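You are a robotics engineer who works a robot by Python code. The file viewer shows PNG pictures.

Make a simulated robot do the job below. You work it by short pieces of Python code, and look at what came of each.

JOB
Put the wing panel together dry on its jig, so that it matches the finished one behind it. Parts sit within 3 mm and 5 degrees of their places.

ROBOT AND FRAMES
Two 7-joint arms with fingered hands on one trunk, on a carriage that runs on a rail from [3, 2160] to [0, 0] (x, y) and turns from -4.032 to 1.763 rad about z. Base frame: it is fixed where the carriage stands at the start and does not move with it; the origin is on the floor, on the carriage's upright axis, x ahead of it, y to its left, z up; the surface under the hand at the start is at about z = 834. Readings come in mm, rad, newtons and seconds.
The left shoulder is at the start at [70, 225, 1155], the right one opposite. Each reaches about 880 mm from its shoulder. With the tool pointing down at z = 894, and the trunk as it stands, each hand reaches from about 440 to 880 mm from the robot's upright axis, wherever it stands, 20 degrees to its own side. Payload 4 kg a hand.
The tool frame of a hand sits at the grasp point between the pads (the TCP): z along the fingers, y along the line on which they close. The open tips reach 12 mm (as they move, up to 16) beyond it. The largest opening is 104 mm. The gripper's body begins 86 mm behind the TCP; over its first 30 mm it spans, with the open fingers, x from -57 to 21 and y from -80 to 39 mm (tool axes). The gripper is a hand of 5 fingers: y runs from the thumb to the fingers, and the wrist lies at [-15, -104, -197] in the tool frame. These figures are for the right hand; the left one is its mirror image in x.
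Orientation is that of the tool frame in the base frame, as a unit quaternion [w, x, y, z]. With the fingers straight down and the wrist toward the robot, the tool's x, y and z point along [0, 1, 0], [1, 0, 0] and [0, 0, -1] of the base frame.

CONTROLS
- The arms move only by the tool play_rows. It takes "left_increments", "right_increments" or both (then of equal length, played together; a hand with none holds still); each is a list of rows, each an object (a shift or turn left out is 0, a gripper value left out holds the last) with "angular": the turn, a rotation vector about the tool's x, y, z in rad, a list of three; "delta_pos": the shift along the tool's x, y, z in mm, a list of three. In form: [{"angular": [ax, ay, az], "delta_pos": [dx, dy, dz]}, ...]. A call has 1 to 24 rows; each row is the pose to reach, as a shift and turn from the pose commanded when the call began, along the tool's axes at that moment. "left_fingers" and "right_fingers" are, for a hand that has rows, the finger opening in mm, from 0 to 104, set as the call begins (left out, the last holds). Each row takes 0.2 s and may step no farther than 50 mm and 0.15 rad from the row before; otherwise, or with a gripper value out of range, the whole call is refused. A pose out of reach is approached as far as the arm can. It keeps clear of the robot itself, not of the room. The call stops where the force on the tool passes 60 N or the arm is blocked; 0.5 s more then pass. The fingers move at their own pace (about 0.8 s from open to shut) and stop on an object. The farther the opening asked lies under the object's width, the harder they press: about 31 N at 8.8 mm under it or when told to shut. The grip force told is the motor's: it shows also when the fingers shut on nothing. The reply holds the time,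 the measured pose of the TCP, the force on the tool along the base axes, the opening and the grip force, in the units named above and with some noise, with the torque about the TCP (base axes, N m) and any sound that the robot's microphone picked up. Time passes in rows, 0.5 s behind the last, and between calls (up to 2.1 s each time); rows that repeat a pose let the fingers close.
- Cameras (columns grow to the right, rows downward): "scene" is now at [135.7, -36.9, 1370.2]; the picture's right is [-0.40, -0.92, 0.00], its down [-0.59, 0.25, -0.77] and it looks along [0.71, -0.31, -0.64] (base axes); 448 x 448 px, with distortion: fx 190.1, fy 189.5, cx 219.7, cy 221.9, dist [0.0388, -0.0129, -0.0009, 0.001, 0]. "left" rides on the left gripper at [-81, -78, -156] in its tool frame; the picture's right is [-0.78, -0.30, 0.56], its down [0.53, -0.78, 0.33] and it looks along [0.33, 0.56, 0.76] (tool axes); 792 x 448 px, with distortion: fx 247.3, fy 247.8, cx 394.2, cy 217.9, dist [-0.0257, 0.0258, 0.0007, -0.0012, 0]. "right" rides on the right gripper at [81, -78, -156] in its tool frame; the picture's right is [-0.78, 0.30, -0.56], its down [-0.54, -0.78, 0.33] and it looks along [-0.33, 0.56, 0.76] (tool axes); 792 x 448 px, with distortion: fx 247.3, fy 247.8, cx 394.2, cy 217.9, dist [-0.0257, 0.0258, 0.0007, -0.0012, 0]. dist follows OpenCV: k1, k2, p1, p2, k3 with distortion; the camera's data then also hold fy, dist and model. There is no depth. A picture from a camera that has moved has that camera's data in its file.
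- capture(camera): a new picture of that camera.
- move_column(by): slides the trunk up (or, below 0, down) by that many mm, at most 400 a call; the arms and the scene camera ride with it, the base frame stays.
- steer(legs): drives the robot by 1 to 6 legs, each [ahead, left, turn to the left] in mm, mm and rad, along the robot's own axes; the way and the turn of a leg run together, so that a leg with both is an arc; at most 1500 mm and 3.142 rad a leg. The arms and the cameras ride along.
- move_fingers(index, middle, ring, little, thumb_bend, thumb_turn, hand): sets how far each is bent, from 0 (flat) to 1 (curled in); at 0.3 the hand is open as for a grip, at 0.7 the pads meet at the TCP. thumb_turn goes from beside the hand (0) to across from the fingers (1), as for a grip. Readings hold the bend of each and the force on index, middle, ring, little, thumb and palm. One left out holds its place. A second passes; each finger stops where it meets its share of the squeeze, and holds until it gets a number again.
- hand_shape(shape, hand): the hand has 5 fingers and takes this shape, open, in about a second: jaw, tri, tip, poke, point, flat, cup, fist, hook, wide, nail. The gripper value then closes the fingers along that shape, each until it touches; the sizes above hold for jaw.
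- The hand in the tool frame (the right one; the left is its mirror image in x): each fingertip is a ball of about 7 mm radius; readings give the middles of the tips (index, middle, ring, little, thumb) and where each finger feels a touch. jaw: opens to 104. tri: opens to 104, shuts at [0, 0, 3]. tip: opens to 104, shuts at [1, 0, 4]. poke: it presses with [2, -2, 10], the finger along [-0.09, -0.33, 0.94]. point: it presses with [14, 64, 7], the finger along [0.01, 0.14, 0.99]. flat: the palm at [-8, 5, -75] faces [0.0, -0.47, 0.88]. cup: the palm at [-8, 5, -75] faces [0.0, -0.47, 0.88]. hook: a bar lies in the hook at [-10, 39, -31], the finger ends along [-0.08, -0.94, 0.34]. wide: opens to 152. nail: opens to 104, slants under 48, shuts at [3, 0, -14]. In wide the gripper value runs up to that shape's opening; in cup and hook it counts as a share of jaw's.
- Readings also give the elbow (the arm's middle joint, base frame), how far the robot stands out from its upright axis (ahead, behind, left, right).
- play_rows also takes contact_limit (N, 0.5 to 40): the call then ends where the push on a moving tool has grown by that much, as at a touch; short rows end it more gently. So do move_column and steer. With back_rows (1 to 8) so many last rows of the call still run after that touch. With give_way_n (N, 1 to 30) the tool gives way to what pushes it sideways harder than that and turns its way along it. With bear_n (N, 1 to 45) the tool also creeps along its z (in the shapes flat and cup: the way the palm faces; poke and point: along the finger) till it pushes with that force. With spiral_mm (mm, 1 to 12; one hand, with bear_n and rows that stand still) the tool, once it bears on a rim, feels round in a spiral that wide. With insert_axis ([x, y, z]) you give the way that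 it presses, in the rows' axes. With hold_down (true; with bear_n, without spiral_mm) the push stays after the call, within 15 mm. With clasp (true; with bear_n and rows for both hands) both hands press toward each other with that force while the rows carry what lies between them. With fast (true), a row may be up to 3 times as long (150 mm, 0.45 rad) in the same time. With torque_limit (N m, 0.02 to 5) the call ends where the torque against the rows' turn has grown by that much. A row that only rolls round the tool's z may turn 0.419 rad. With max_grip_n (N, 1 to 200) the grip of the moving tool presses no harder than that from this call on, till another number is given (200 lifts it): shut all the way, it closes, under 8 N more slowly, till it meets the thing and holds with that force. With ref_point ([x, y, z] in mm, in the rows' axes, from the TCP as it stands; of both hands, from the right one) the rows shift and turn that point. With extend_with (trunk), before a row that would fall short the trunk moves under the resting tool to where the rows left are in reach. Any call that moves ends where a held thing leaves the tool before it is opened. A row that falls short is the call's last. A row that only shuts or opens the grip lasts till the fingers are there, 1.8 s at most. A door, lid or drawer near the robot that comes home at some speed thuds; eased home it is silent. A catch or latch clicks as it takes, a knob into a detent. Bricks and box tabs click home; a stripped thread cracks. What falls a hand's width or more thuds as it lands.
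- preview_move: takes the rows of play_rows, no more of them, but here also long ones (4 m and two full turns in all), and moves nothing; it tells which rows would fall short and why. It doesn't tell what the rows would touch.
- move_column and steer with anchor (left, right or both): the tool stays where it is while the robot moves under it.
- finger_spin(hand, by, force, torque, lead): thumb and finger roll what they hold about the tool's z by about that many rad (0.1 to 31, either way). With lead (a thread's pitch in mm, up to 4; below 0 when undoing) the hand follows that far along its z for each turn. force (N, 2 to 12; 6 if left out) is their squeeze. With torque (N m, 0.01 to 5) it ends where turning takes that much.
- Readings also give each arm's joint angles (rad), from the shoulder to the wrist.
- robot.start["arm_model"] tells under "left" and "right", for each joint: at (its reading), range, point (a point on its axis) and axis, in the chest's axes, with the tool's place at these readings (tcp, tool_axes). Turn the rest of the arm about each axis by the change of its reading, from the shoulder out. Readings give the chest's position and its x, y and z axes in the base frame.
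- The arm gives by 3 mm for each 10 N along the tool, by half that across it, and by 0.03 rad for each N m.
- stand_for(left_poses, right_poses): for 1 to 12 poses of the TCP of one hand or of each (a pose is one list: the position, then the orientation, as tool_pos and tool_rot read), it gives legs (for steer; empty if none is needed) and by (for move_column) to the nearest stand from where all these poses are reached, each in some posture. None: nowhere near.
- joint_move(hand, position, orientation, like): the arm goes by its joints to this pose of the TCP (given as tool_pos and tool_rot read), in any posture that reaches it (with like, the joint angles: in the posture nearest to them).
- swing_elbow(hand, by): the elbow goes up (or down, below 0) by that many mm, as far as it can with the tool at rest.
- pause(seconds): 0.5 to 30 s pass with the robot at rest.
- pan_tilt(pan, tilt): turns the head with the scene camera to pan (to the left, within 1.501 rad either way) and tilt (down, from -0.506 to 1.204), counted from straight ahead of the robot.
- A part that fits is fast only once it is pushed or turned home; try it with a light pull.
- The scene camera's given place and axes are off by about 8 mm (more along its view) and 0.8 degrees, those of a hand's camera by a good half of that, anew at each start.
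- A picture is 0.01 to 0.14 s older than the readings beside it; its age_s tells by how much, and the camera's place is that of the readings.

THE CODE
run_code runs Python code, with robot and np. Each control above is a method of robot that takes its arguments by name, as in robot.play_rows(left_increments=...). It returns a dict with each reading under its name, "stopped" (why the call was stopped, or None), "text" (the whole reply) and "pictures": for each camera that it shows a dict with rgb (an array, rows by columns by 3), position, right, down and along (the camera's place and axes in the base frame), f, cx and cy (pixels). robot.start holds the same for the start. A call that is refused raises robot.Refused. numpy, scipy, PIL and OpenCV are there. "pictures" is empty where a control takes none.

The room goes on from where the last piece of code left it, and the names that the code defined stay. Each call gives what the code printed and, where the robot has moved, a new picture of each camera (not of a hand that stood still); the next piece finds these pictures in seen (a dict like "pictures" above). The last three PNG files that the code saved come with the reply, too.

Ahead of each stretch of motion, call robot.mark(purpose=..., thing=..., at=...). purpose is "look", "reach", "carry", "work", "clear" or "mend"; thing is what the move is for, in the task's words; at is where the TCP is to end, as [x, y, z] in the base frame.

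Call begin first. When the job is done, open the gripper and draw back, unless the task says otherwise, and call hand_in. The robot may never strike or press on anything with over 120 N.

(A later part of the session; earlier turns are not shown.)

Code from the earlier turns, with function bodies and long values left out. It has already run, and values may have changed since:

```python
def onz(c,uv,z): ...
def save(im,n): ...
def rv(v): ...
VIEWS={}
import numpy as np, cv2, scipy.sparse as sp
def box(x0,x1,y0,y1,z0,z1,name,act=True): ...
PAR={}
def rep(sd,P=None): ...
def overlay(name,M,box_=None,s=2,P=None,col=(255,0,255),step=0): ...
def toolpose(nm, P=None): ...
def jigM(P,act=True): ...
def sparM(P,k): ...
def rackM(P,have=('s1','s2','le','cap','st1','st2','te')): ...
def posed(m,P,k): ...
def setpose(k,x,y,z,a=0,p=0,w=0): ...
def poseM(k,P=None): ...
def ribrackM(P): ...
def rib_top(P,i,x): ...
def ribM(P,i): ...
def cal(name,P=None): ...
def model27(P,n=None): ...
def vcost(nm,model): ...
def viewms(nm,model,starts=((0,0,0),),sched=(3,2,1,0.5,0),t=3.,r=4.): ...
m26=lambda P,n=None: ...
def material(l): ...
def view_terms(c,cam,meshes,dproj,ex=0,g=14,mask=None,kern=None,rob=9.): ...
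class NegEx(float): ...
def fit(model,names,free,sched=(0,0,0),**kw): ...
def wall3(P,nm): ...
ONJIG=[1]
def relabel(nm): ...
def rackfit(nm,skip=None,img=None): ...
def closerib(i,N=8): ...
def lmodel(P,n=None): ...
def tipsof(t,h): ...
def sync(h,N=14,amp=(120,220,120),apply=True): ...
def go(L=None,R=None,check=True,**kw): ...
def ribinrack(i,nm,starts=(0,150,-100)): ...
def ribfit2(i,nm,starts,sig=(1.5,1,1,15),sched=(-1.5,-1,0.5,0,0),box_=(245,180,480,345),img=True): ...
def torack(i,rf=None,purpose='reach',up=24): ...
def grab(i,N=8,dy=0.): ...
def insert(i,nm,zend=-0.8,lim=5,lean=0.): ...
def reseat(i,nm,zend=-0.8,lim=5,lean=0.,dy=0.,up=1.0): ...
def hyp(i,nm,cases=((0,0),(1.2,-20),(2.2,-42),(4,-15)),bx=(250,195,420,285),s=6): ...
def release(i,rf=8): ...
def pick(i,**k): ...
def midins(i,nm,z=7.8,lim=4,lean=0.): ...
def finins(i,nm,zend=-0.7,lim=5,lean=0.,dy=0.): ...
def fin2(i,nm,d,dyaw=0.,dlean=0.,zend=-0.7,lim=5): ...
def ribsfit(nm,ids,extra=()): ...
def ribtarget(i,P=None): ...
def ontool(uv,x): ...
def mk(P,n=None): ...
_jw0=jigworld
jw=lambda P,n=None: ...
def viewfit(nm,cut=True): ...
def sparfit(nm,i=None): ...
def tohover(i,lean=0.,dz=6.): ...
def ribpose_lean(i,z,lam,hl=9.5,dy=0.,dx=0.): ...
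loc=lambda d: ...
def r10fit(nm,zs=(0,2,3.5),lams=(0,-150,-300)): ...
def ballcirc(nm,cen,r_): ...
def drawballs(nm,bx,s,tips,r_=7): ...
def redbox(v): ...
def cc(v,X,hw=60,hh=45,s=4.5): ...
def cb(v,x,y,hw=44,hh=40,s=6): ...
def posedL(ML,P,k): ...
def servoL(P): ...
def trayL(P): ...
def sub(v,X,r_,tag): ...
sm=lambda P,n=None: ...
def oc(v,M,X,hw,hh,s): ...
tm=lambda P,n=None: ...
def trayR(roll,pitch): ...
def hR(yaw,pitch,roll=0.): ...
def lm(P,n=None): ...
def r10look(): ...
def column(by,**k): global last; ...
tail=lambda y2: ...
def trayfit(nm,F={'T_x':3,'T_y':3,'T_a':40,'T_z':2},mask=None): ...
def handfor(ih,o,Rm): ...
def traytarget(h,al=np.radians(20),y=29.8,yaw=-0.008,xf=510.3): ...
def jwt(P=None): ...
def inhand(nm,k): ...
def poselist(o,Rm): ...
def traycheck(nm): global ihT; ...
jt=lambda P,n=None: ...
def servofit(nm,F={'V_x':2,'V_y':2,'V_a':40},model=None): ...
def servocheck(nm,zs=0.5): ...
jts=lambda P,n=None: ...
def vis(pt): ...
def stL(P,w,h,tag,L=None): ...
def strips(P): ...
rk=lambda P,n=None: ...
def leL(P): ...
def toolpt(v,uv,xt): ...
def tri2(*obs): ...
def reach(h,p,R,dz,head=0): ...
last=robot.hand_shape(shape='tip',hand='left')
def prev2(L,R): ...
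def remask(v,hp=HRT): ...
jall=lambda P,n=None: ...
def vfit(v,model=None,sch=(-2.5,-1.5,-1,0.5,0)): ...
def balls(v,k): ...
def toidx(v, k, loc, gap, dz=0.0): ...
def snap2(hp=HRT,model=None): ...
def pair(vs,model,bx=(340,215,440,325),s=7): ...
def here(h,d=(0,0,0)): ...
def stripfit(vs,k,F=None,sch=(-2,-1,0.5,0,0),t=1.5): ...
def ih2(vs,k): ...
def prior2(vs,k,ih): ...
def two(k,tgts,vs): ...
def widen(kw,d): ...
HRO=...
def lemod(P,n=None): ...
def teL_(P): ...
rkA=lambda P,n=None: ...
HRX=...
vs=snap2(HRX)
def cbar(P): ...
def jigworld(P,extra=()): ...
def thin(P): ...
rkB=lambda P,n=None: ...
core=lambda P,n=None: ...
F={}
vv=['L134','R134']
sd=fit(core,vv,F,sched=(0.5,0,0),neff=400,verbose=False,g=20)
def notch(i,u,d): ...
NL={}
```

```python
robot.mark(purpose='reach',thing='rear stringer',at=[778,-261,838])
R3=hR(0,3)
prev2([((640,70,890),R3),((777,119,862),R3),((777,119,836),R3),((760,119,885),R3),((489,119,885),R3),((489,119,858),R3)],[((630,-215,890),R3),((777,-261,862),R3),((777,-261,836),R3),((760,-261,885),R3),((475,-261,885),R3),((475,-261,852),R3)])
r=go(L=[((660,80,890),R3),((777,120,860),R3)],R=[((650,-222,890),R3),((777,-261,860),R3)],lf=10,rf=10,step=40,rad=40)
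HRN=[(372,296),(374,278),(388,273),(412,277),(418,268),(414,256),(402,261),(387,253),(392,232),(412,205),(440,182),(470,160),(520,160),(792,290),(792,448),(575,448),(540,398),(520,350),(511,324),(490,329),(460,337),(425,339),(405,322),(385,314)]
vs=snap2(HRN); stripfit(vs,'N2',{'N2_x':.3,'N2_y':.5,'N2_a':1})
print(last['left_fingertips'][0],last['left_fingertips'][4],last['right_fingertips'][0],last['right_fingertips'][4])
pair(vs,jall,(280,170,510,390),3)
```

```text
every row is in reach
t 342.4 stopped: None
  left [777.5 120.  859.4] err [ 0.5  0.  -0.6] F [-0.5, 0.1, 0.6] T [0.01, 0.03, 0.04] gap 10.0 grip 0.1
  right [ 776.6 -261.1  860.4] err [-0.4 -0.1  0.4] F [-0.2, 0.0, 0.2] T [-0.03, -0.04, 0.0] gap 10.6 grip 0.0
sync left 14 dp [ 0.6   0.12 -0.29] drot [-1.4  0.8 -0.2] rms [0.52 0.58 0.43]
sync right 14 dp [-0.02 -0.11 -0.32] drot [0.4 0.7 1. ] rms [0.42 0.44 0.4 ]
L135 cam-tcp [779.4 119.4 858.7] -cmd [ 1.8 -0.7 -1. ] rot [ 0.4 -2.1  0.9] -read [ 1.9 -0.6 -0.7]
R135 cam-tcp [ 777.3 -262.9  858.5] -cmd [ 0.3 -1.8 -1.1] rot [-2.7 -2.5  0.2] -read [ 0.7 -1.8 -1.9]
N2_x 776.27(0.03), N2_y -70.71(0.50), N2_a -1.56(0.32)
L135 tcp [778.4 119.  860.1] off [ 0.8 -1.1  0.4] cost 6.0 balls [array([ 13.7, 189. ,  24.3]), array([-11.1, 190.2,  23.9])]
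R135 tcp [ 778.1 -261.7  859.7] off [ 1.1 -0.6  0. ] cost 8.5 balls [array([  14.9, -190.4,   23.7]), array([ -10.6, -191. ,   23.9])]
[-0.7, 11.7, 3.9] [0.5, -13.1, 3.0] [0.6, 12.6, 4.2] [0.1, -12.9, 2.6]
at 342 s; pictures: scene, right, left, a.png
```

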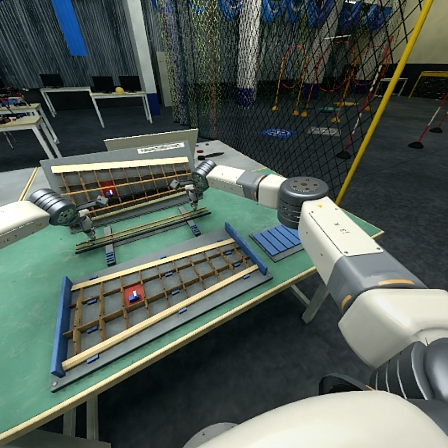

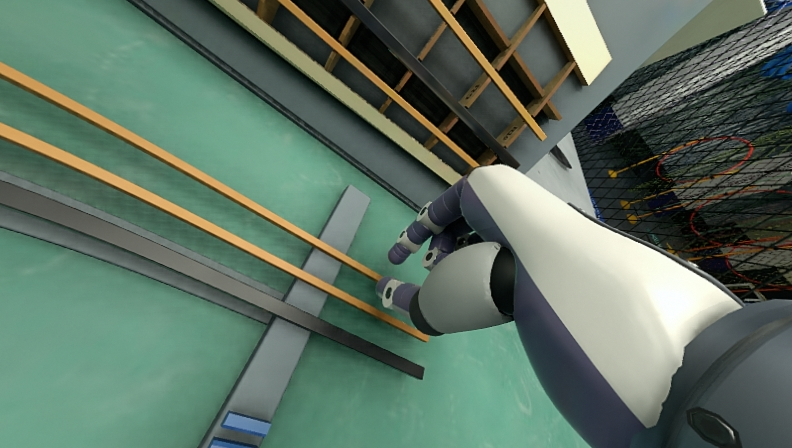

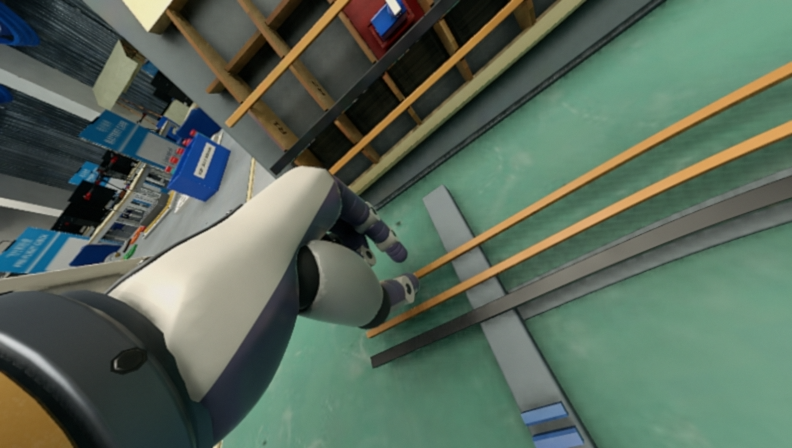

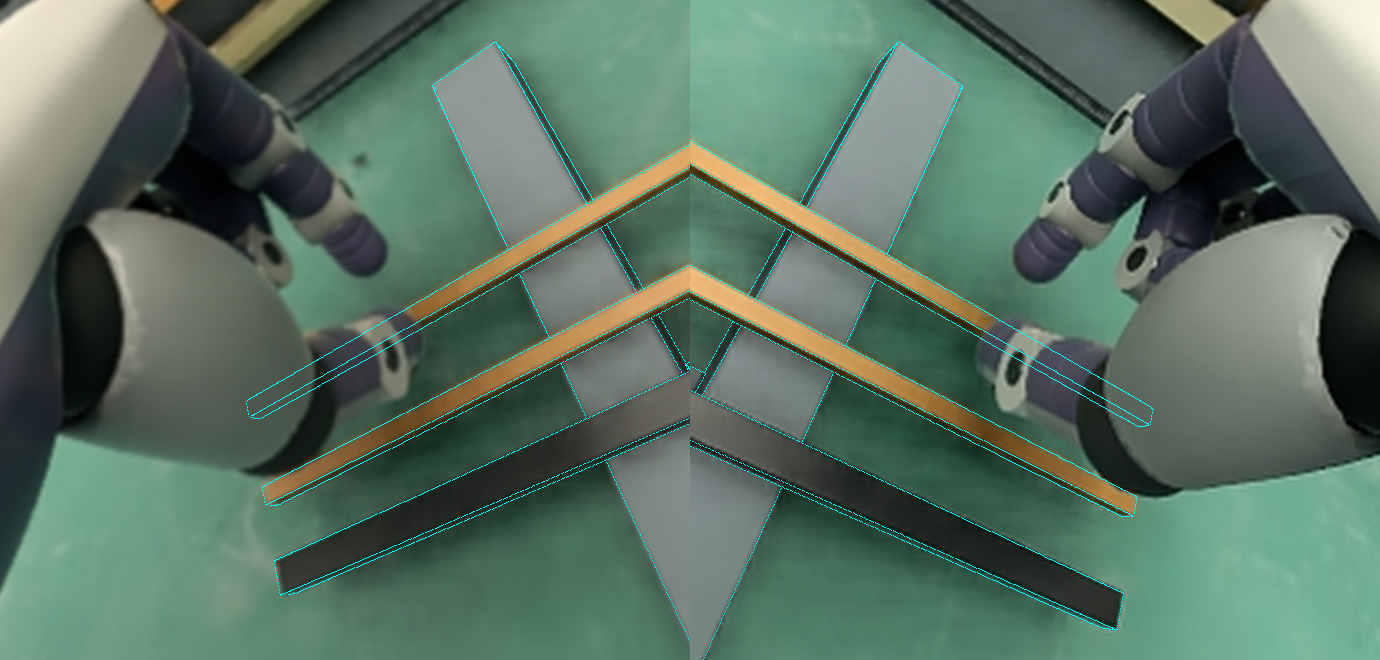

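```python
def tothumb(v,k,loc):
    h=VIEWS[v]['cam']; tp,tR=toolpose(v); cp,cR=VIEWS[v]['cmd']; p,R=poseM(k); ft=np.array(VIEWS[v]['rd'][h+'_fingertips'][4])
    return (cp+(p+R@np.array(loc,float))-(tp+tR@ft),cR)
tL=tothumb(vs[0],'N2',(-10.9,190,2.9)); tR_=tothumb(vs[1],'N2',(-10.9,-190,2.9)); print(tL[0].round(1),tR_[0].round(1))
r=go(L=[tL],R=[tR_],step=7,contact_limit=2.5)
vs=snap2(HRN); stripfit(vs,'N2',{'N2_x':1,'N2_y':.3,'N2_a':3,'N1_x':1,'N1_a':3})
pair(vs,jall,(350,220,450,340),7)
```

```text
[777.8 119.9 838.7] [ 776.7 -260.1  838.7]
t 343.9 stopped: None
  left [777.3 119.4 839.8] err [-0.5 -0.5  1.1] F [-0.4, 0.7, -0.8] T [0.0, 0.01, 0.01] gap 10.0 grip 0.0
  right [ 776.2 -260.8  838. ] err [-0.5 -0.7 -0.7] F [0.3, 0.1, -0.1] T [0.01, -0.03, 0.0] gap 10.6 grip 0.1
sync left 14 dp [ 0.07 -0.14  0.06] drot [-0.1 -1.   0.9] rms [0.56 0.57 0.43]
sync right 14 dp [ 0.16 -0.09 -0.05] drot [-0.3 -0.5 -0.1] rms [0.47 0.44 0.4 ]
L136 cam-tcp [778.4 118.9 840. ] -cmd [ 0.5 -0.9  1.2] rot [-0.5 -2.4  0.4] -read [ 1.1 -0.5  0.2]
R136 cam-tcp [ 777.9 -259.9  837.2] -cmd [ 1.   0.4 -1.5] rot [-3.4 -3.4 -0.6] -read [ 1.7  0.9 -0.8]
N2_x 776.35(0.07), N2_y -70.71(0.30), N2_a -1.66(0.40), N1_x 751.70(0.04), N1_a -2.58(0.30)
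L136 tcp [778.9 119.  839.1] off [ 1.  -0.8  0.3] cost 5.6 balls [array([ 14.1, 189. ,   3.4]), array([-10.7, 190.1,   2.9])]
R136 tcp [ 778.1 -260.2  838.1] off [ 1.2  0.1 -0.6] cost 8.4 balls [array([  14.8, -188.9,    2.1]), array([ -10.7, -189.4,    2.2])]
at 344 s; pictures: scene, right, left, a.png
```

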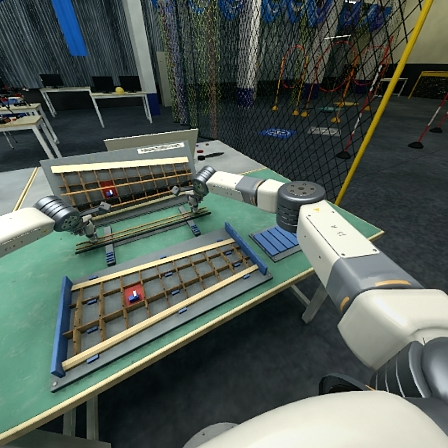

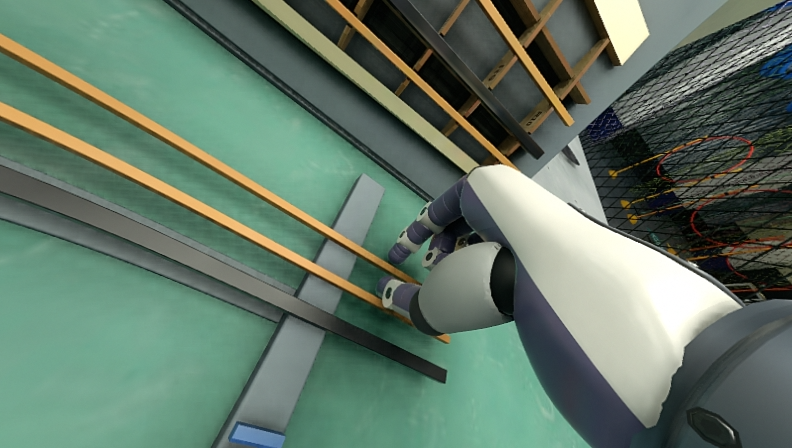

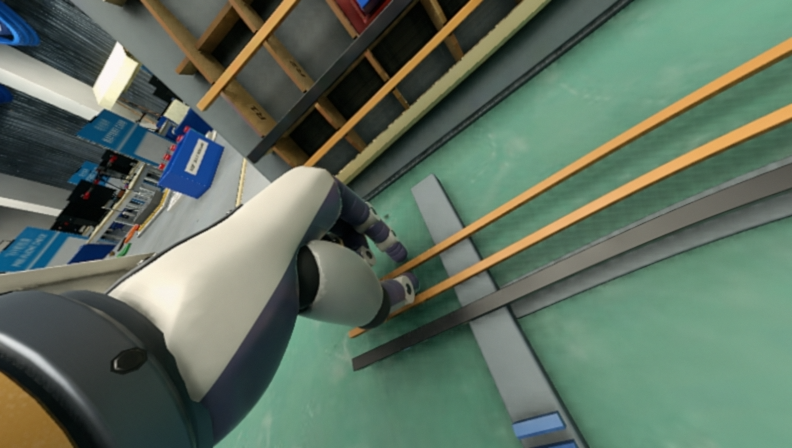

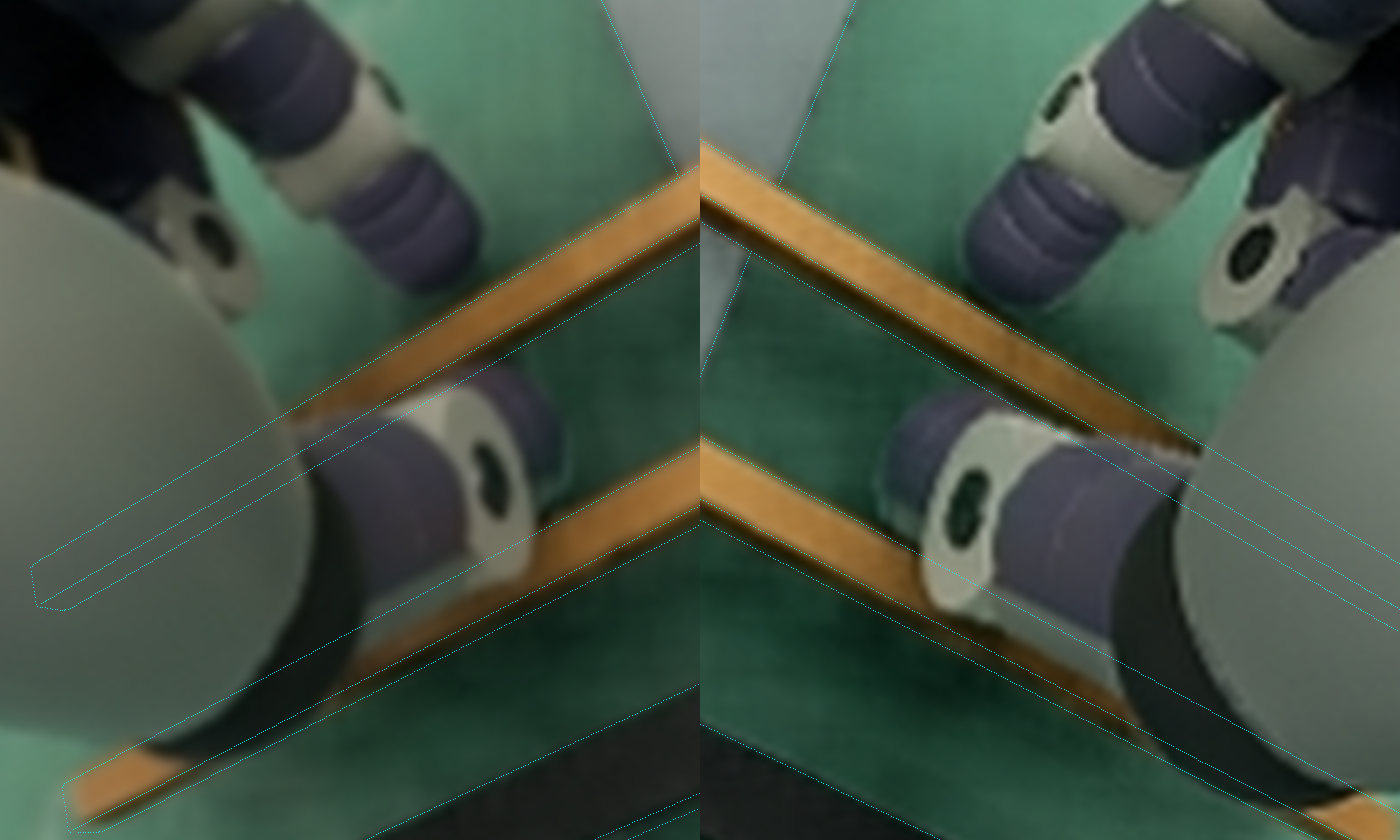

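```python
gripY=[toolpose(v)[0][1]-PAR['N2_y'] for v in vs]; print(gripY)
r=go(L=[here('left')],R=[here('right')],lf=0,rf=0,n=1,max_grip_n=5)
print(last['left_fingertips'][0],last['left_fingertips'][4],last['right_fingertips'][0],last['right_fingertips'][4])
robot.mark(purpose='carry',thing='rear stringer',at=[475,-261,855])
r=go(L=[here('left',(0,0,22))],R=[here('right',(0,0,22))],step=10)
print(last['left_fingertips'][0],last['left_fingertips'][4],last['right_fingertips'][0],last['right_fingertips'][4])
HRC=[(374,294),(376,273),(388,268),(410,272),(416,266),(412,258),(402,264),(385,256),(390,234),(412,205),(440,182),(470,160),(520,160),(792,290),(792,448),(575,448),(540,398),(520,350),(511,322),(490,326),(460,333),(425,334),(405,317),(385,309)]
vs=snap2(HRC); setpose('N2',778,-70.7,854.5,-2,0,0)
def thinfit(vs,k,z=1.0,sch=(1,0.5,0,0,0),w=60):
    stripfit(vs,k,{k+'_x':1.5,k+'_y':.05,k+'_z':z,k+'_a':6,k+'_p':z*5,k+'_w':w},sch=sch)
    PAR[k+'_y']=float(np.mean([toolpose(v)[0][1]-g_*np.cos(PAR[k+'_a']*1e-3) for v,g_ in zip(vs,gripY)])); print('y from grips',round(PAR[k+'_y'],2))
thinfit(vs,'N2',sch=(-2,-1,0.5,0,0))
pair(vs,jall,(330,200,430,320),7)
```

```text
[np.float64(189.66743743796275), np.float64(-189.47757019965195)]
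t 345.1 stopped: None
  left [777.3 119.5 839.9] err [-0.6 -0.3  1.1] F [-0.07, -0.23, 0.13] T [-0.01, 0.01, -0.01] gap 2.8 grip 5.3
  right [ 776.1 -260.9  838.2] err [-0.8 -0.7 -0.4] F [-0.15, -0.08, -0.12] T [0.0, 0.03, -0.05] gap 0.7 grip 4.8
   left_touch : [[-1.1, 2.9, 3.6], None, None, None, [0.2, -2.0, 3.3]]
   right_touch : [[0.9, 2.8, 4.4], None, None, None, [-0.2, -2.2, 2.5]]
sync left 14 dp [-0.83 -0.21  0.21] drot [ 0.5  1.1 -0.6] rms [0.49 0.4  0.34]
sync right 14 dp [-0.79 -0.11  0.25] drot [ 0.5 -1.  -0.3] rms [0.38 0.47 0.43]
[-0.6, 8.5, 3.7] [0.2, -7.5, 3.2] [1.4, 8.7, 4.3] [-0.2, -6.7, 2.8]
t 346.1 stopped: None
  left [776.6 119.3 862.9] err [-0.5 -0.3  1.9] F [1.1, 0.7, -0.4] T [-0.02, 0.0, -0.01] gap 2.4 grip 5.0
  right [ 775.6 -262.   860.1] err [-0.5 -1.7 -0.8] F [0.6, -0.1, 0.9] T [0.01, 0.01, 0.0] gap 0.0 grip 5.0
   left_touch : [[-1.0, 3.3, 4.6], None, None, None, [-0.5, -2.3, 3.1]]
   right_touch : [[1.4, 2.3, 3.9], None, None, None, [-0.1, -2.0, 3.8]]
sync left 14 dp [-0.08  0.1  -0.09] drot [-0.4 -1.   0.3] rms [0.38 0.52 0.41]
sync right 14 dp [ 0.62 -0.03  0.35] drot [-1.   1.5  0. ] rms [0.54 0.4  0.44]
[-0.6, 8.5, 3.7] [0.2, -7.5, 3.2] [1.4, 8.7, 4.3] [0.3, -8.0, 3.1]
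L137 cam-tcp [779.6 118.5 861.9] -cmd [ 2.6 -1.2  1. ] rot [-1.  -3.9 -0. ] -read [ 3.  -0.8 -1. ]
R137 cam-tcp [ 777.4 -261.1  861.2] -cmd [ 0.7 -0.7  0. ] rot [-3.  -2.5  0.7] -read [1.8 0.9 1.1]
N2_x 778.96(0.50), N2_y -70.70(0.05), N2_z 853.68(0.87), N2_a -0.27(2.56), N2_p 0.70(4.48), N2_w 221.69(22.12)
L137 tcp [778.5 118.8 862. ] off [ 1.5 -0.9  1.1] cost 8.3 balls [array([  6.9, 188.9,   6.7]), array([ -8.6, 189.6,   2.7])]
R137 tcp [ 777.7 -260.2  861.1] off [ 1.   0.2 -0.2] cost 12.0 balls [array([   6.7, -188.1,    5.3]), array([  -9.7, -189.3,    1.9])]
y from grips -70.83
at 346 s; pictures: scene, right, left, a.png
```

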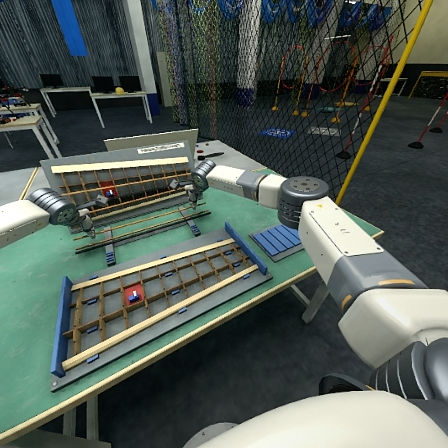

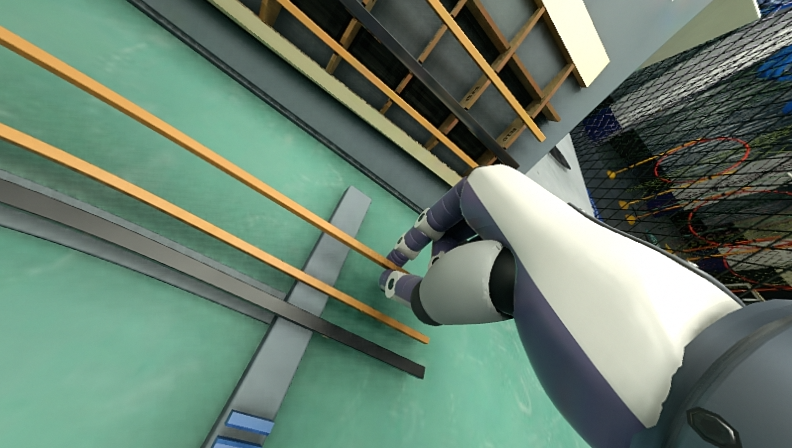

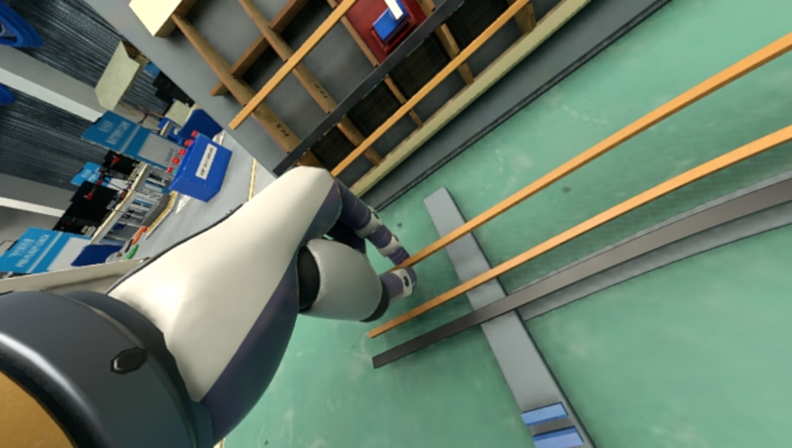

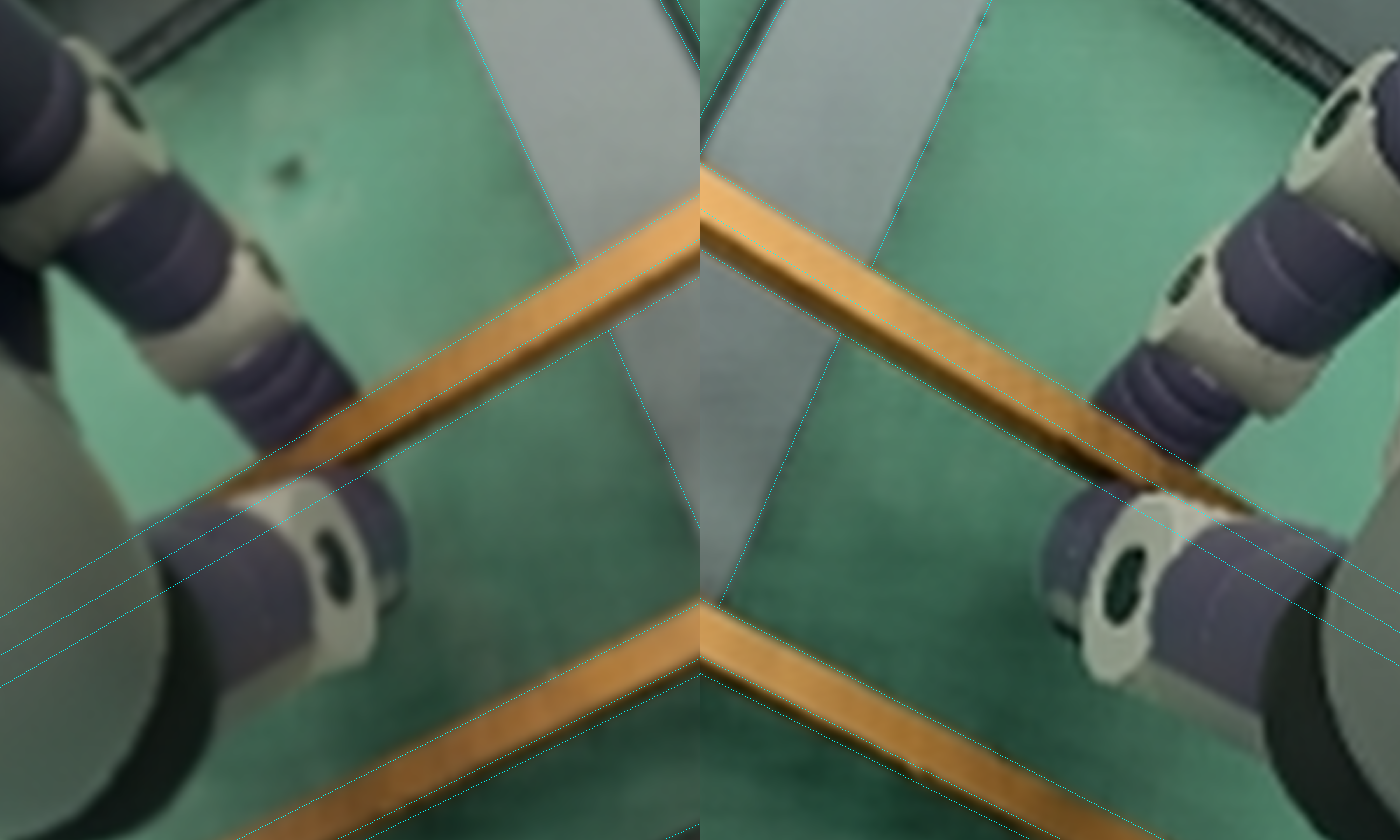

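```python
setpose('N2',777.9,-70.8,855.4,-2,0,0)
stripfit(vs,'N2',{'N2_x':1.5,'N2_z':.3,'N2_a':6,'N2_p':1.5,'N2_w':60},sch=(0.5,0,0,0))
pair(vs,jall,(330,200,430,320),7)
```

```text
N2_x 778.70(0.17), N2_z 855.38(0.29), N2_a -1.40(0.88), N2_p 0.04(1.48), N2_w -19.25(10.38)
L137 tcp [778.5 118.7 862.1] off [ 1.5 -0.9  1.2] cost 6.1 balls [array([  8.3, 188.9,   3.4]), array([ -7.8, 189.7,   3.3])]
R137 tcp [ 777.7 -260.2  861.1] off [ 1.   0.1 -0.2] cost 9.2 balls [array([   8.2, -188. ,    1.7]), array([  -8.5, -189.2,    2.3])]
at 346 s; pictures: a.png
```

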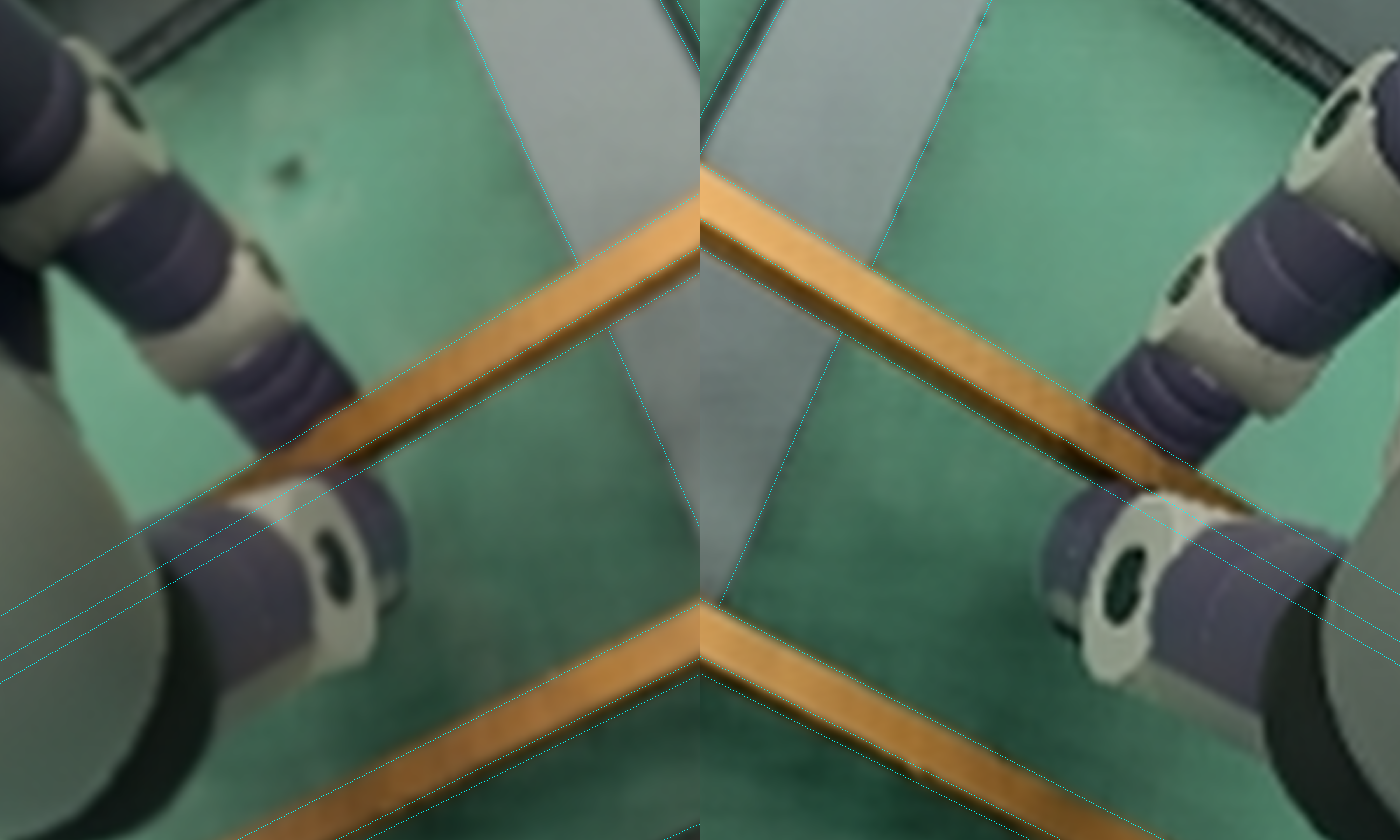

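```python
ihS=ih2(vs,'N2'); n_=NL['N2']
r=go(**two('N2',[(755,-70.7,884,-4,2,-15),(505,-70.7,886,-34,18,0),(n_[0]-0.5,-70.7,877.5,n_[3],n_[4],0)],vs),step=38,rad=20)
def thinfit(vs,k,z=.3):
    prior2(vs,k,ihS)
    stripfit(vs,k,{k+'_x':1.5,k+'_z':z,k+'_a':6,k+'_p':z*5,k+'_w':40},sch=(1,0.5,0,0,0))
    # again from the corrected views
    x=[PAR[k+'_'+a] for a in 'xaw']; prior2(vs,k,ihS); PAR[k+'_w']=x[2]
    stripfit(vs,k,{k+'_x':1.5,k+'_z':z,k+'_a':6,k+'_p':z*5,k+'_w':40},sch=(0.5,0,0))
    ys=[toolpose(v)[0][1]-g_*np.cos(PAR[k+'_a']*1e-3) for v,g_ in zip(vs,gripY)]; PAR[k+'_y']=float(np.mean(ys)); print('y from grips',np.round(ys,2))
    p,R=poseM(k); n_=NL[k]
    print('dx,dz to notch line at s=225,0,-225:',[((p+R@[0,s,0])-(np.array([n_[0]-n_[3]*1e-3*s,0,n_[2]+n_[4]*1e-3*s])))[[0,2]].round(1) for s in (225,0,-225)])
vs=snap2(HRC); thinfit(vs,'N2')
save(np.vstack([overlay(vs[0],jall(PAR),(260,0,792,380),2,col=(255,0,255)),overlay(vs[1],jall(PAR),(0,0,532,380),2,col=(255,0,255))]),'a.png')
```

```text
t 348.8 stopped: None
  left [487.4 121.2 887.4] err [1.1 1.7 0.5] F [0.0, 0.3, 0.0] T [-0.01, 0.01, 0.0] gap 2.2 grip 4.8
  right [ 473.3 -259.6  878.3] err [ 0.6  0.6 -1.1] F [-0.5, -1.2, 0.4] T [-0.02, 0.0, -0.02] gap 0.0 grip 5.2
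   left_touch : [[-0.8, 2.8, 4.1], None, None, None, [0.2, -2.8, 2.5]]
   right_touch : [[0.6, 2.8, 4.2], None, None, None, [-0.5, -2.5, 3.7]]
sync left 14 dp [ 0.07  0.09 -0.35] drot [ 0.5 -0.5 -0. ] rms [0.33 0.53 0.44]
sync right 14 dp [-0.18  0.25 -0.32] drot [-0.2 -1.1 -0.5] rms [0.35 0.39 0.31]
L138 cam-tcp [487.3 118.2 886.7] -cmd [ 1.  -1.3  0.1] rot [-1.  -3.4  3.2] -read [-0.1 -3.  -0.7]
R138 cam-tcp [ 473.7 -259.6  878.9] -cmd [ 1.2  0.3 -0.3] rot [ 2.8 -3.1  0.2] -read [ 0.4 -0.   0.6]
prior [481.  -70.6 876.6 -35.3  18.1  -0.7]
N2_x 480.94(0.17), N2_z 876.49(0.29), N2_a -37.14(0.83), N2_p 18.36(1.47), N2_w 21.61(9.95)
L138 tcp [487.5 118.6 886.9] off [ 1.1 -1.   0.3] cost 7.5 balls [array([  8.1, 188.9,   3.7]), array([ -7.9, 189.7,   3.2])]
R138 tcp [ 473.8 -259.4  878. ] off [ 1.3  0.5 -1.1] cost 9.6 balls [array([   8.7, -187.4,    1.2]), array([  -8. , -188.6,    1.4])]
prior [481.1 -70.4 876.2 -35.5  20.7  -1.9]
N2_x 481.11(0.17), N2_z 876.14(0.28), N2_a -35.80(0.83), N2_p 20.94(1.48), N2_w 23.10(9.75)
L138 tcp [487.5 118.6 886.9] off [ 1.1 -1.   0.3] cost 7.5 balls [array([  8.1, 188.6,   3.6]), array([ -7.9, 189.4,   3.1])]
R138 tcp [ 473.8 -259.4  877.9] off [ 1.3  0.5 -1.2] cost 9.4 balls [array([   8.3, -187.7,    2. ]), array([  -8.4, -188.8,    2.2])]
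y from grips [-70.98 -70.05]
dx,dz to notch line at s=225,0,-225: [array([-0.8, 23.7]), array([-0.6, 23.7]), array([-0.5, 23.6])]
at 349 s; pictures: scene, right, left, a.png
```

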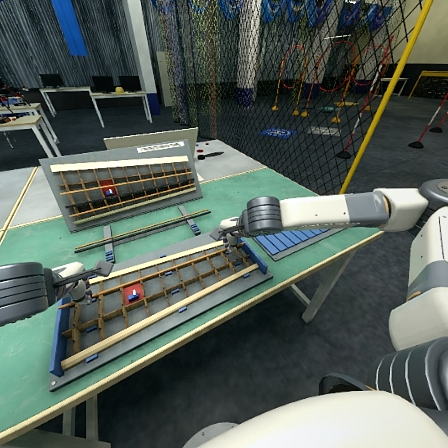

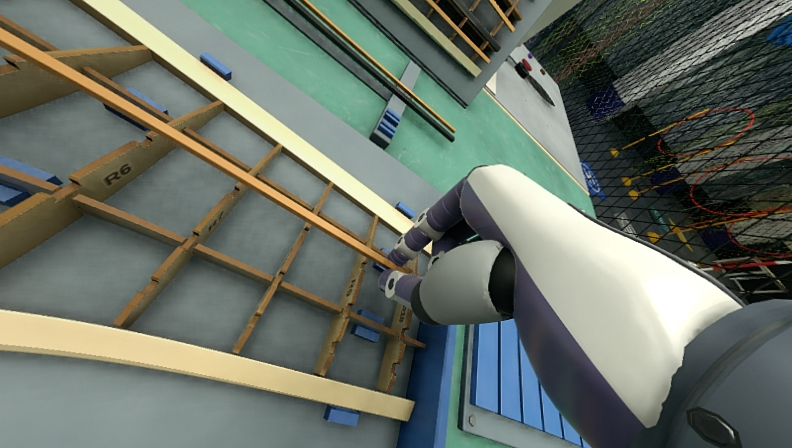

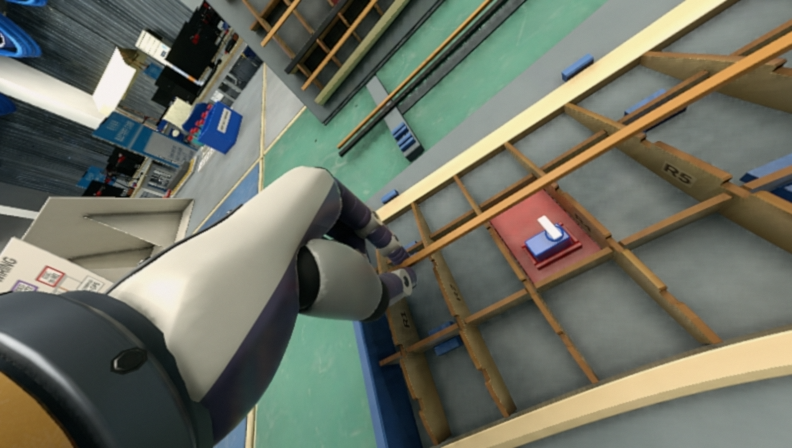

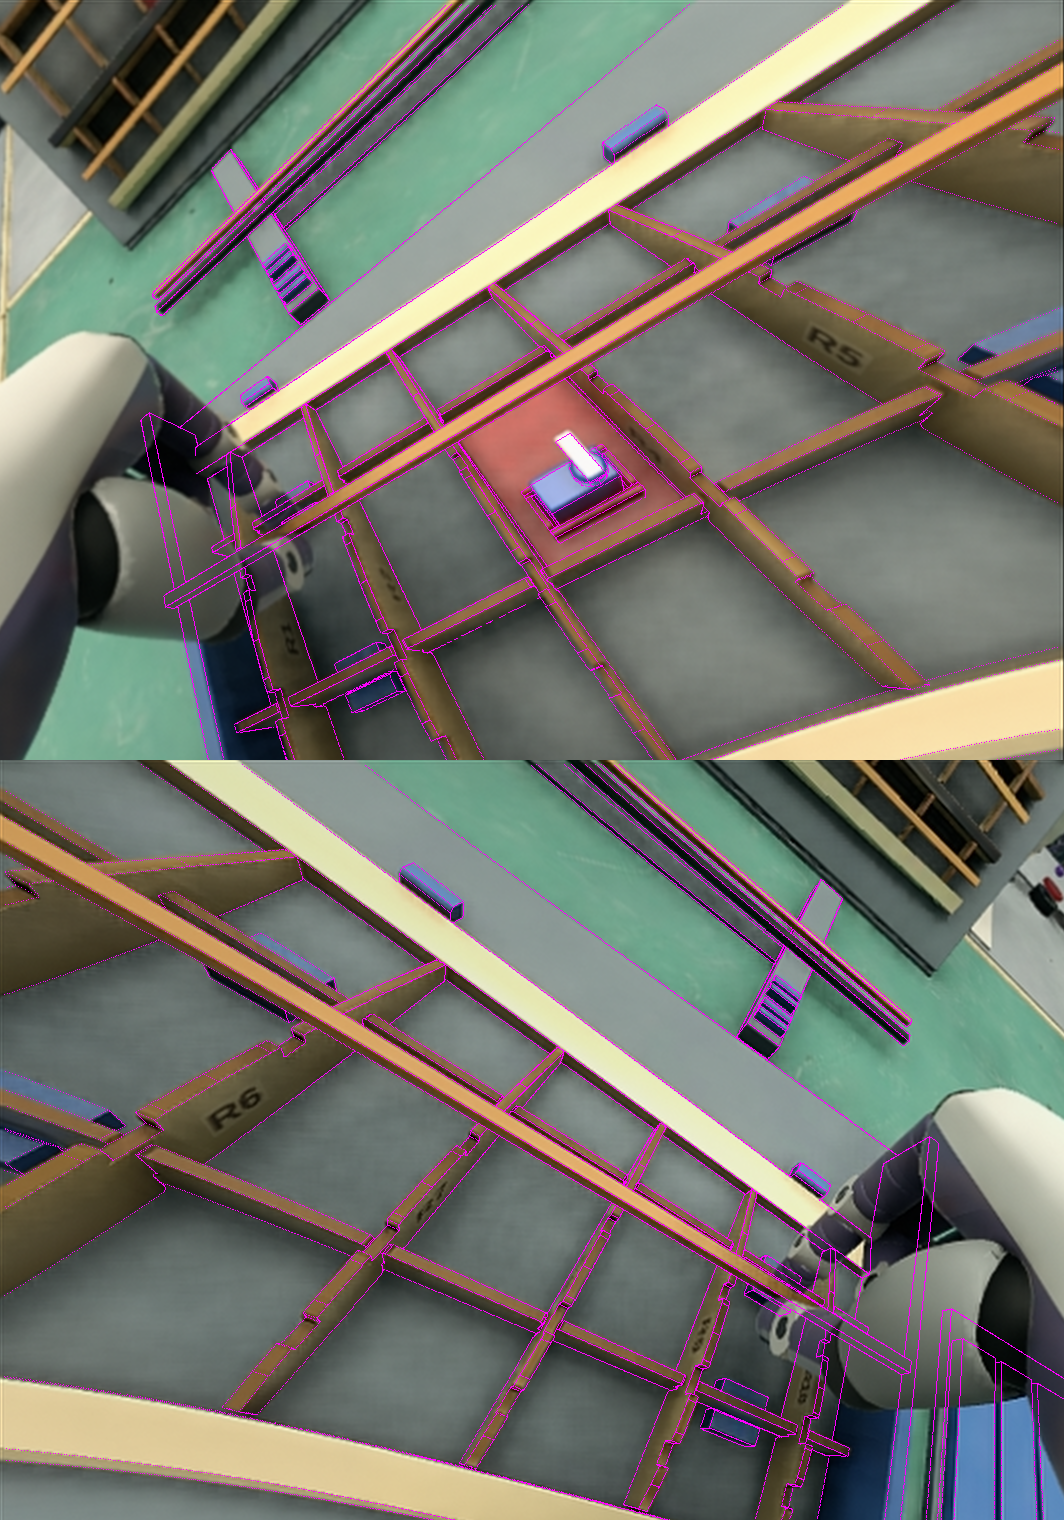

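```python
kw=two('N2',[(n_[0]-0.2,-70.7,n_[2]+6.2,n_[3],n_[4],0)],vs)
r=go(**kw,step=5,contact_limit=3)
vs=snap2(HRC); thinfit(vs,'N2')
```

```text
t 350.5 stopped: None
  left [486.3 118.9 868.7] err [-0.5 -0.5 -0.4] F [0.5, 1.2, 1.1] T [-0.01, 0.05, 0.02] gap 2.2 grip 4.9
  right [ 472.5 -259.1  863. ] err [-0.2  1.   1.3] F [-0.7, -0.9, -0.4] T [0.0, 0.02, 0.05] gap 0.0 grip 5.1
   left_touch : [[-1.6, 3.1, 4.2], None, None, None, [1.2, -1.5, 3.6]]
   right_touch : [[0.4, 3.4, 4.4], None, None, None, [0.2, -2.0, 4.3]]
sync left 14 dp [-0.13  0.03  0.09] drot [-0.3  0.1  0.2] rms [0.36 0.49 0.4 ]
sync right 14 dp [-0.01  0.04 -0.01] drot [ 0.1  0.6 -0. ] rms [0.37 0.39 0.33]
L139 cam-tcp [487.2 119.3 869.7] -cmd [ 0.6 -0.1  0.5] rot [-0.4 -0.9  2.9] -read [0.9 0.4 1. ]
R139 cam-tcp [ 474.1 -260.4  860.9] -cmd [ 1.5 -0.3 -0.8] rot [1.8 0.6 1.6] -read [ 1.6 -1.3 -2.1]
prior [481.3 -70.5 859.1 -33.9  20.4 -20.4]
N2_x 481.66(0.18), N2_z 858.83(0.29), N2_a -32.86(0.85), N2_p 20.55(1.48), N2_w 3.86(10.35)
L139 tcp [487.8 118.2 868.7] off [ 1.1 -1.2 -0.5] cost 8.1 balls [array([  8.6, 188.3,   2.8]), array([ -7.4, 189.1,   2.3])]
R139 tcp [ 474.4 -259.7  861.4] off [ 1.8  0.4 -0.3] cost 10.2 balls [array([   7.9, -187.9,    2.6]), array([  -8.8, -189. ,    2.8])]
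prior [481.7 -70.7 858.8 -34.8  16.6 -21.5]
N2_x 481.74(0.17), N2_z 858.61(0.29), N2_a -34.88(0.85), N2_p 16.82(1.48), N2_w 7.89(9.98)
L139 tcp [487.7 118.1 868.7] off [ 1.1 -1.3 -0.5] cost 8.1 balls [array([  8.1, 188.5,   3.7]), array([ -7.9, 189.3,   3.2])]
R139 tcp [ 474.4 -259.7  861.4] off [ 1.8  0.4 -0.3] cost 10.3 balls [array([   8.2, -187.6,    2.2]), array([  -8.6, -188.8,    2.3])]
y from grips [-71.43 -70.34]
dx,dz to notch line at s=225,0,-225: [array([-0.4,  5.3]), array([0. , 6.1]), array([0.4, 7. ])]
at 351 s; pictures: scene, right, left
```

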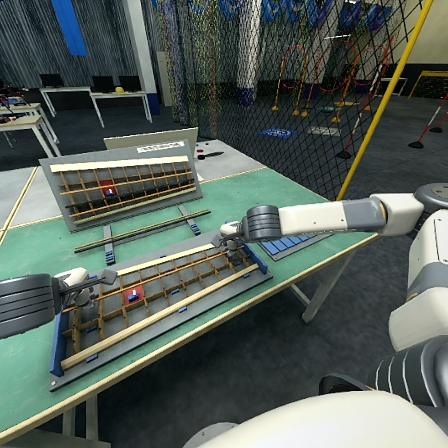

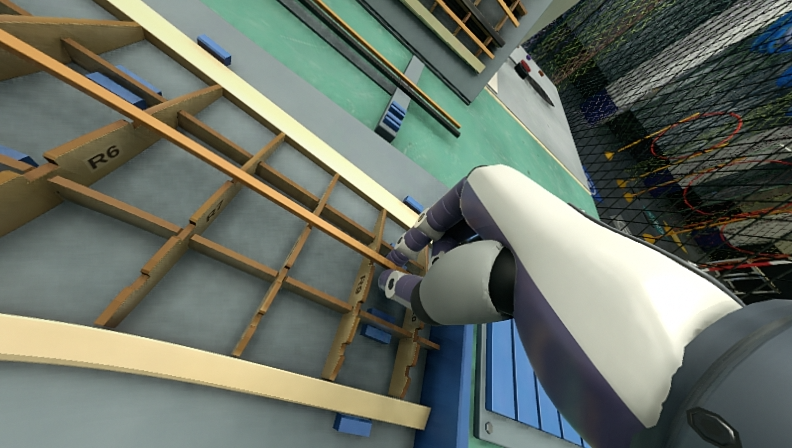

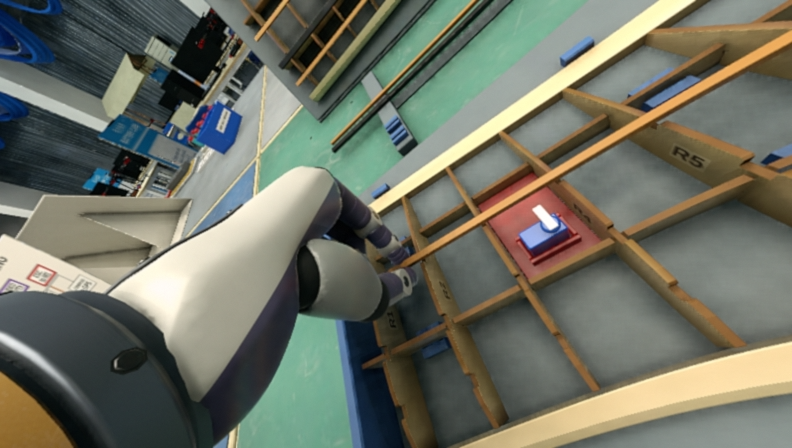

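```python
kw=two('N2',[(n_[0],-70.7,n_[2]+0.8,n_[3],n_[4],0)],vs)
r=go(**kw,n=3,contact_limit=2.5)
vs=snap2(HRC); thinfit(vs,'N2')
save(np.vstack([overlay(vs[0],jall(PAR),(400,60,700,300),3,col=(255,0,255)),overlay(vs[1],jall(PAR),(100,60,400,300),3,col=(255,0,255))]),'a.png')
```

```text
t 351.7 stopped: None
  left [488.3 121.1 864.4] err [ 1.4  1.6 -0.1] F [-0.8, 0.1, -0.2] T [0.0, 0.01, -0.03] gap 2.1 grip 5.0
  right [ 472.5 -258.7  855.8] err [0.2 1.2 0.2] F [0.2, -1.2, -0.1] T [0.02, 0.02, 0.02] gap 0.0 grip 5.0
   left_touch : [[-0.8, 3.5, 4.2], None, None, None, [-1.0, -1.3, 3.5]]
   right_touch : [[1.5, 2.7, 4.3], None, None, None, [-0.5, -2.4, 3.1]]
sync left 14 dp [0.08 0.05 0.01] drot [-0.  -0.1 -0.4] rms [0.39 0.49 0.49]
sync right 14 dp [ 0.02  0.01 -0.05] drot [-0.1 -0.2 -0.1] rms [0.38 0.38 0.36]
L140 cam-tcp [488.8 119.5 864.5] -cmd [ 1.9 -0.1 -0.1] rot [5.  2.9 4.2] -read [ 0.5 -1.6  0.1]
R140 cam-tcp [ 473.3 -258.   854.3] -cmd [ 0.9  1.9 -1.3] rot [ 5.4  3.7 -3.4] -read [ 0.8  0.7 -1.5]
prior [481.7 -69.1 853.2 -40.7  24.1 -24.7]
N2_x 481.99(0.18), N2_z 852.99(0.29), N2_a -36.72(0.86), N2_p 24.21(1.47), N2_w -3.64(10.00)
L140 tcp [488.5 118.9 864. ] off [ 1.6 -0.7 -0.5] cost 8.0 balls [array([  8.4, 187.8,   3.3]), array([ -7.6, 187.4,   2.5])]
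R140 tcp [ 474.  -259.1  854.7] off [ 1.6  0.7 -0.9] cost 9.9 balls [array([   7.9, -188.7,    2.6]), array([  -8.8, -189.7,    2.8])]
prior [481.9 -70.1 853.2 -38.   21.7 -25.4]
N2_x 481.95(0.17), N2_z 853.00(0.29), N2_a -37.95(0.85), N2_p 21.93(1.48), N2_w -4.07(9.81)
L140 tcp [488.5 118.8 864. ] off [ 1.6 -0.8 -0.6] cost 8.0 balls [array([  8.1, 188.6,   3.6]), array([ -7.9, 188.3,   2.9])]
R140 tcp [ 474.  -259.3  854.7] off [ 1.7  0.6 -0.9] cost 10.0 balls [array([   8.2, -187.9,    2.1]), array([  -8.6, -189. ,    2.3])]
y from grips [-70.72 -69.94]
dx,dz to notch line at s=225,0,-225: [array([0.5, 0.8]), array([0.2, 0.5]), array([-0.1,  0.2])]
at 352 s; pictures: scene, right, left, a.png
```

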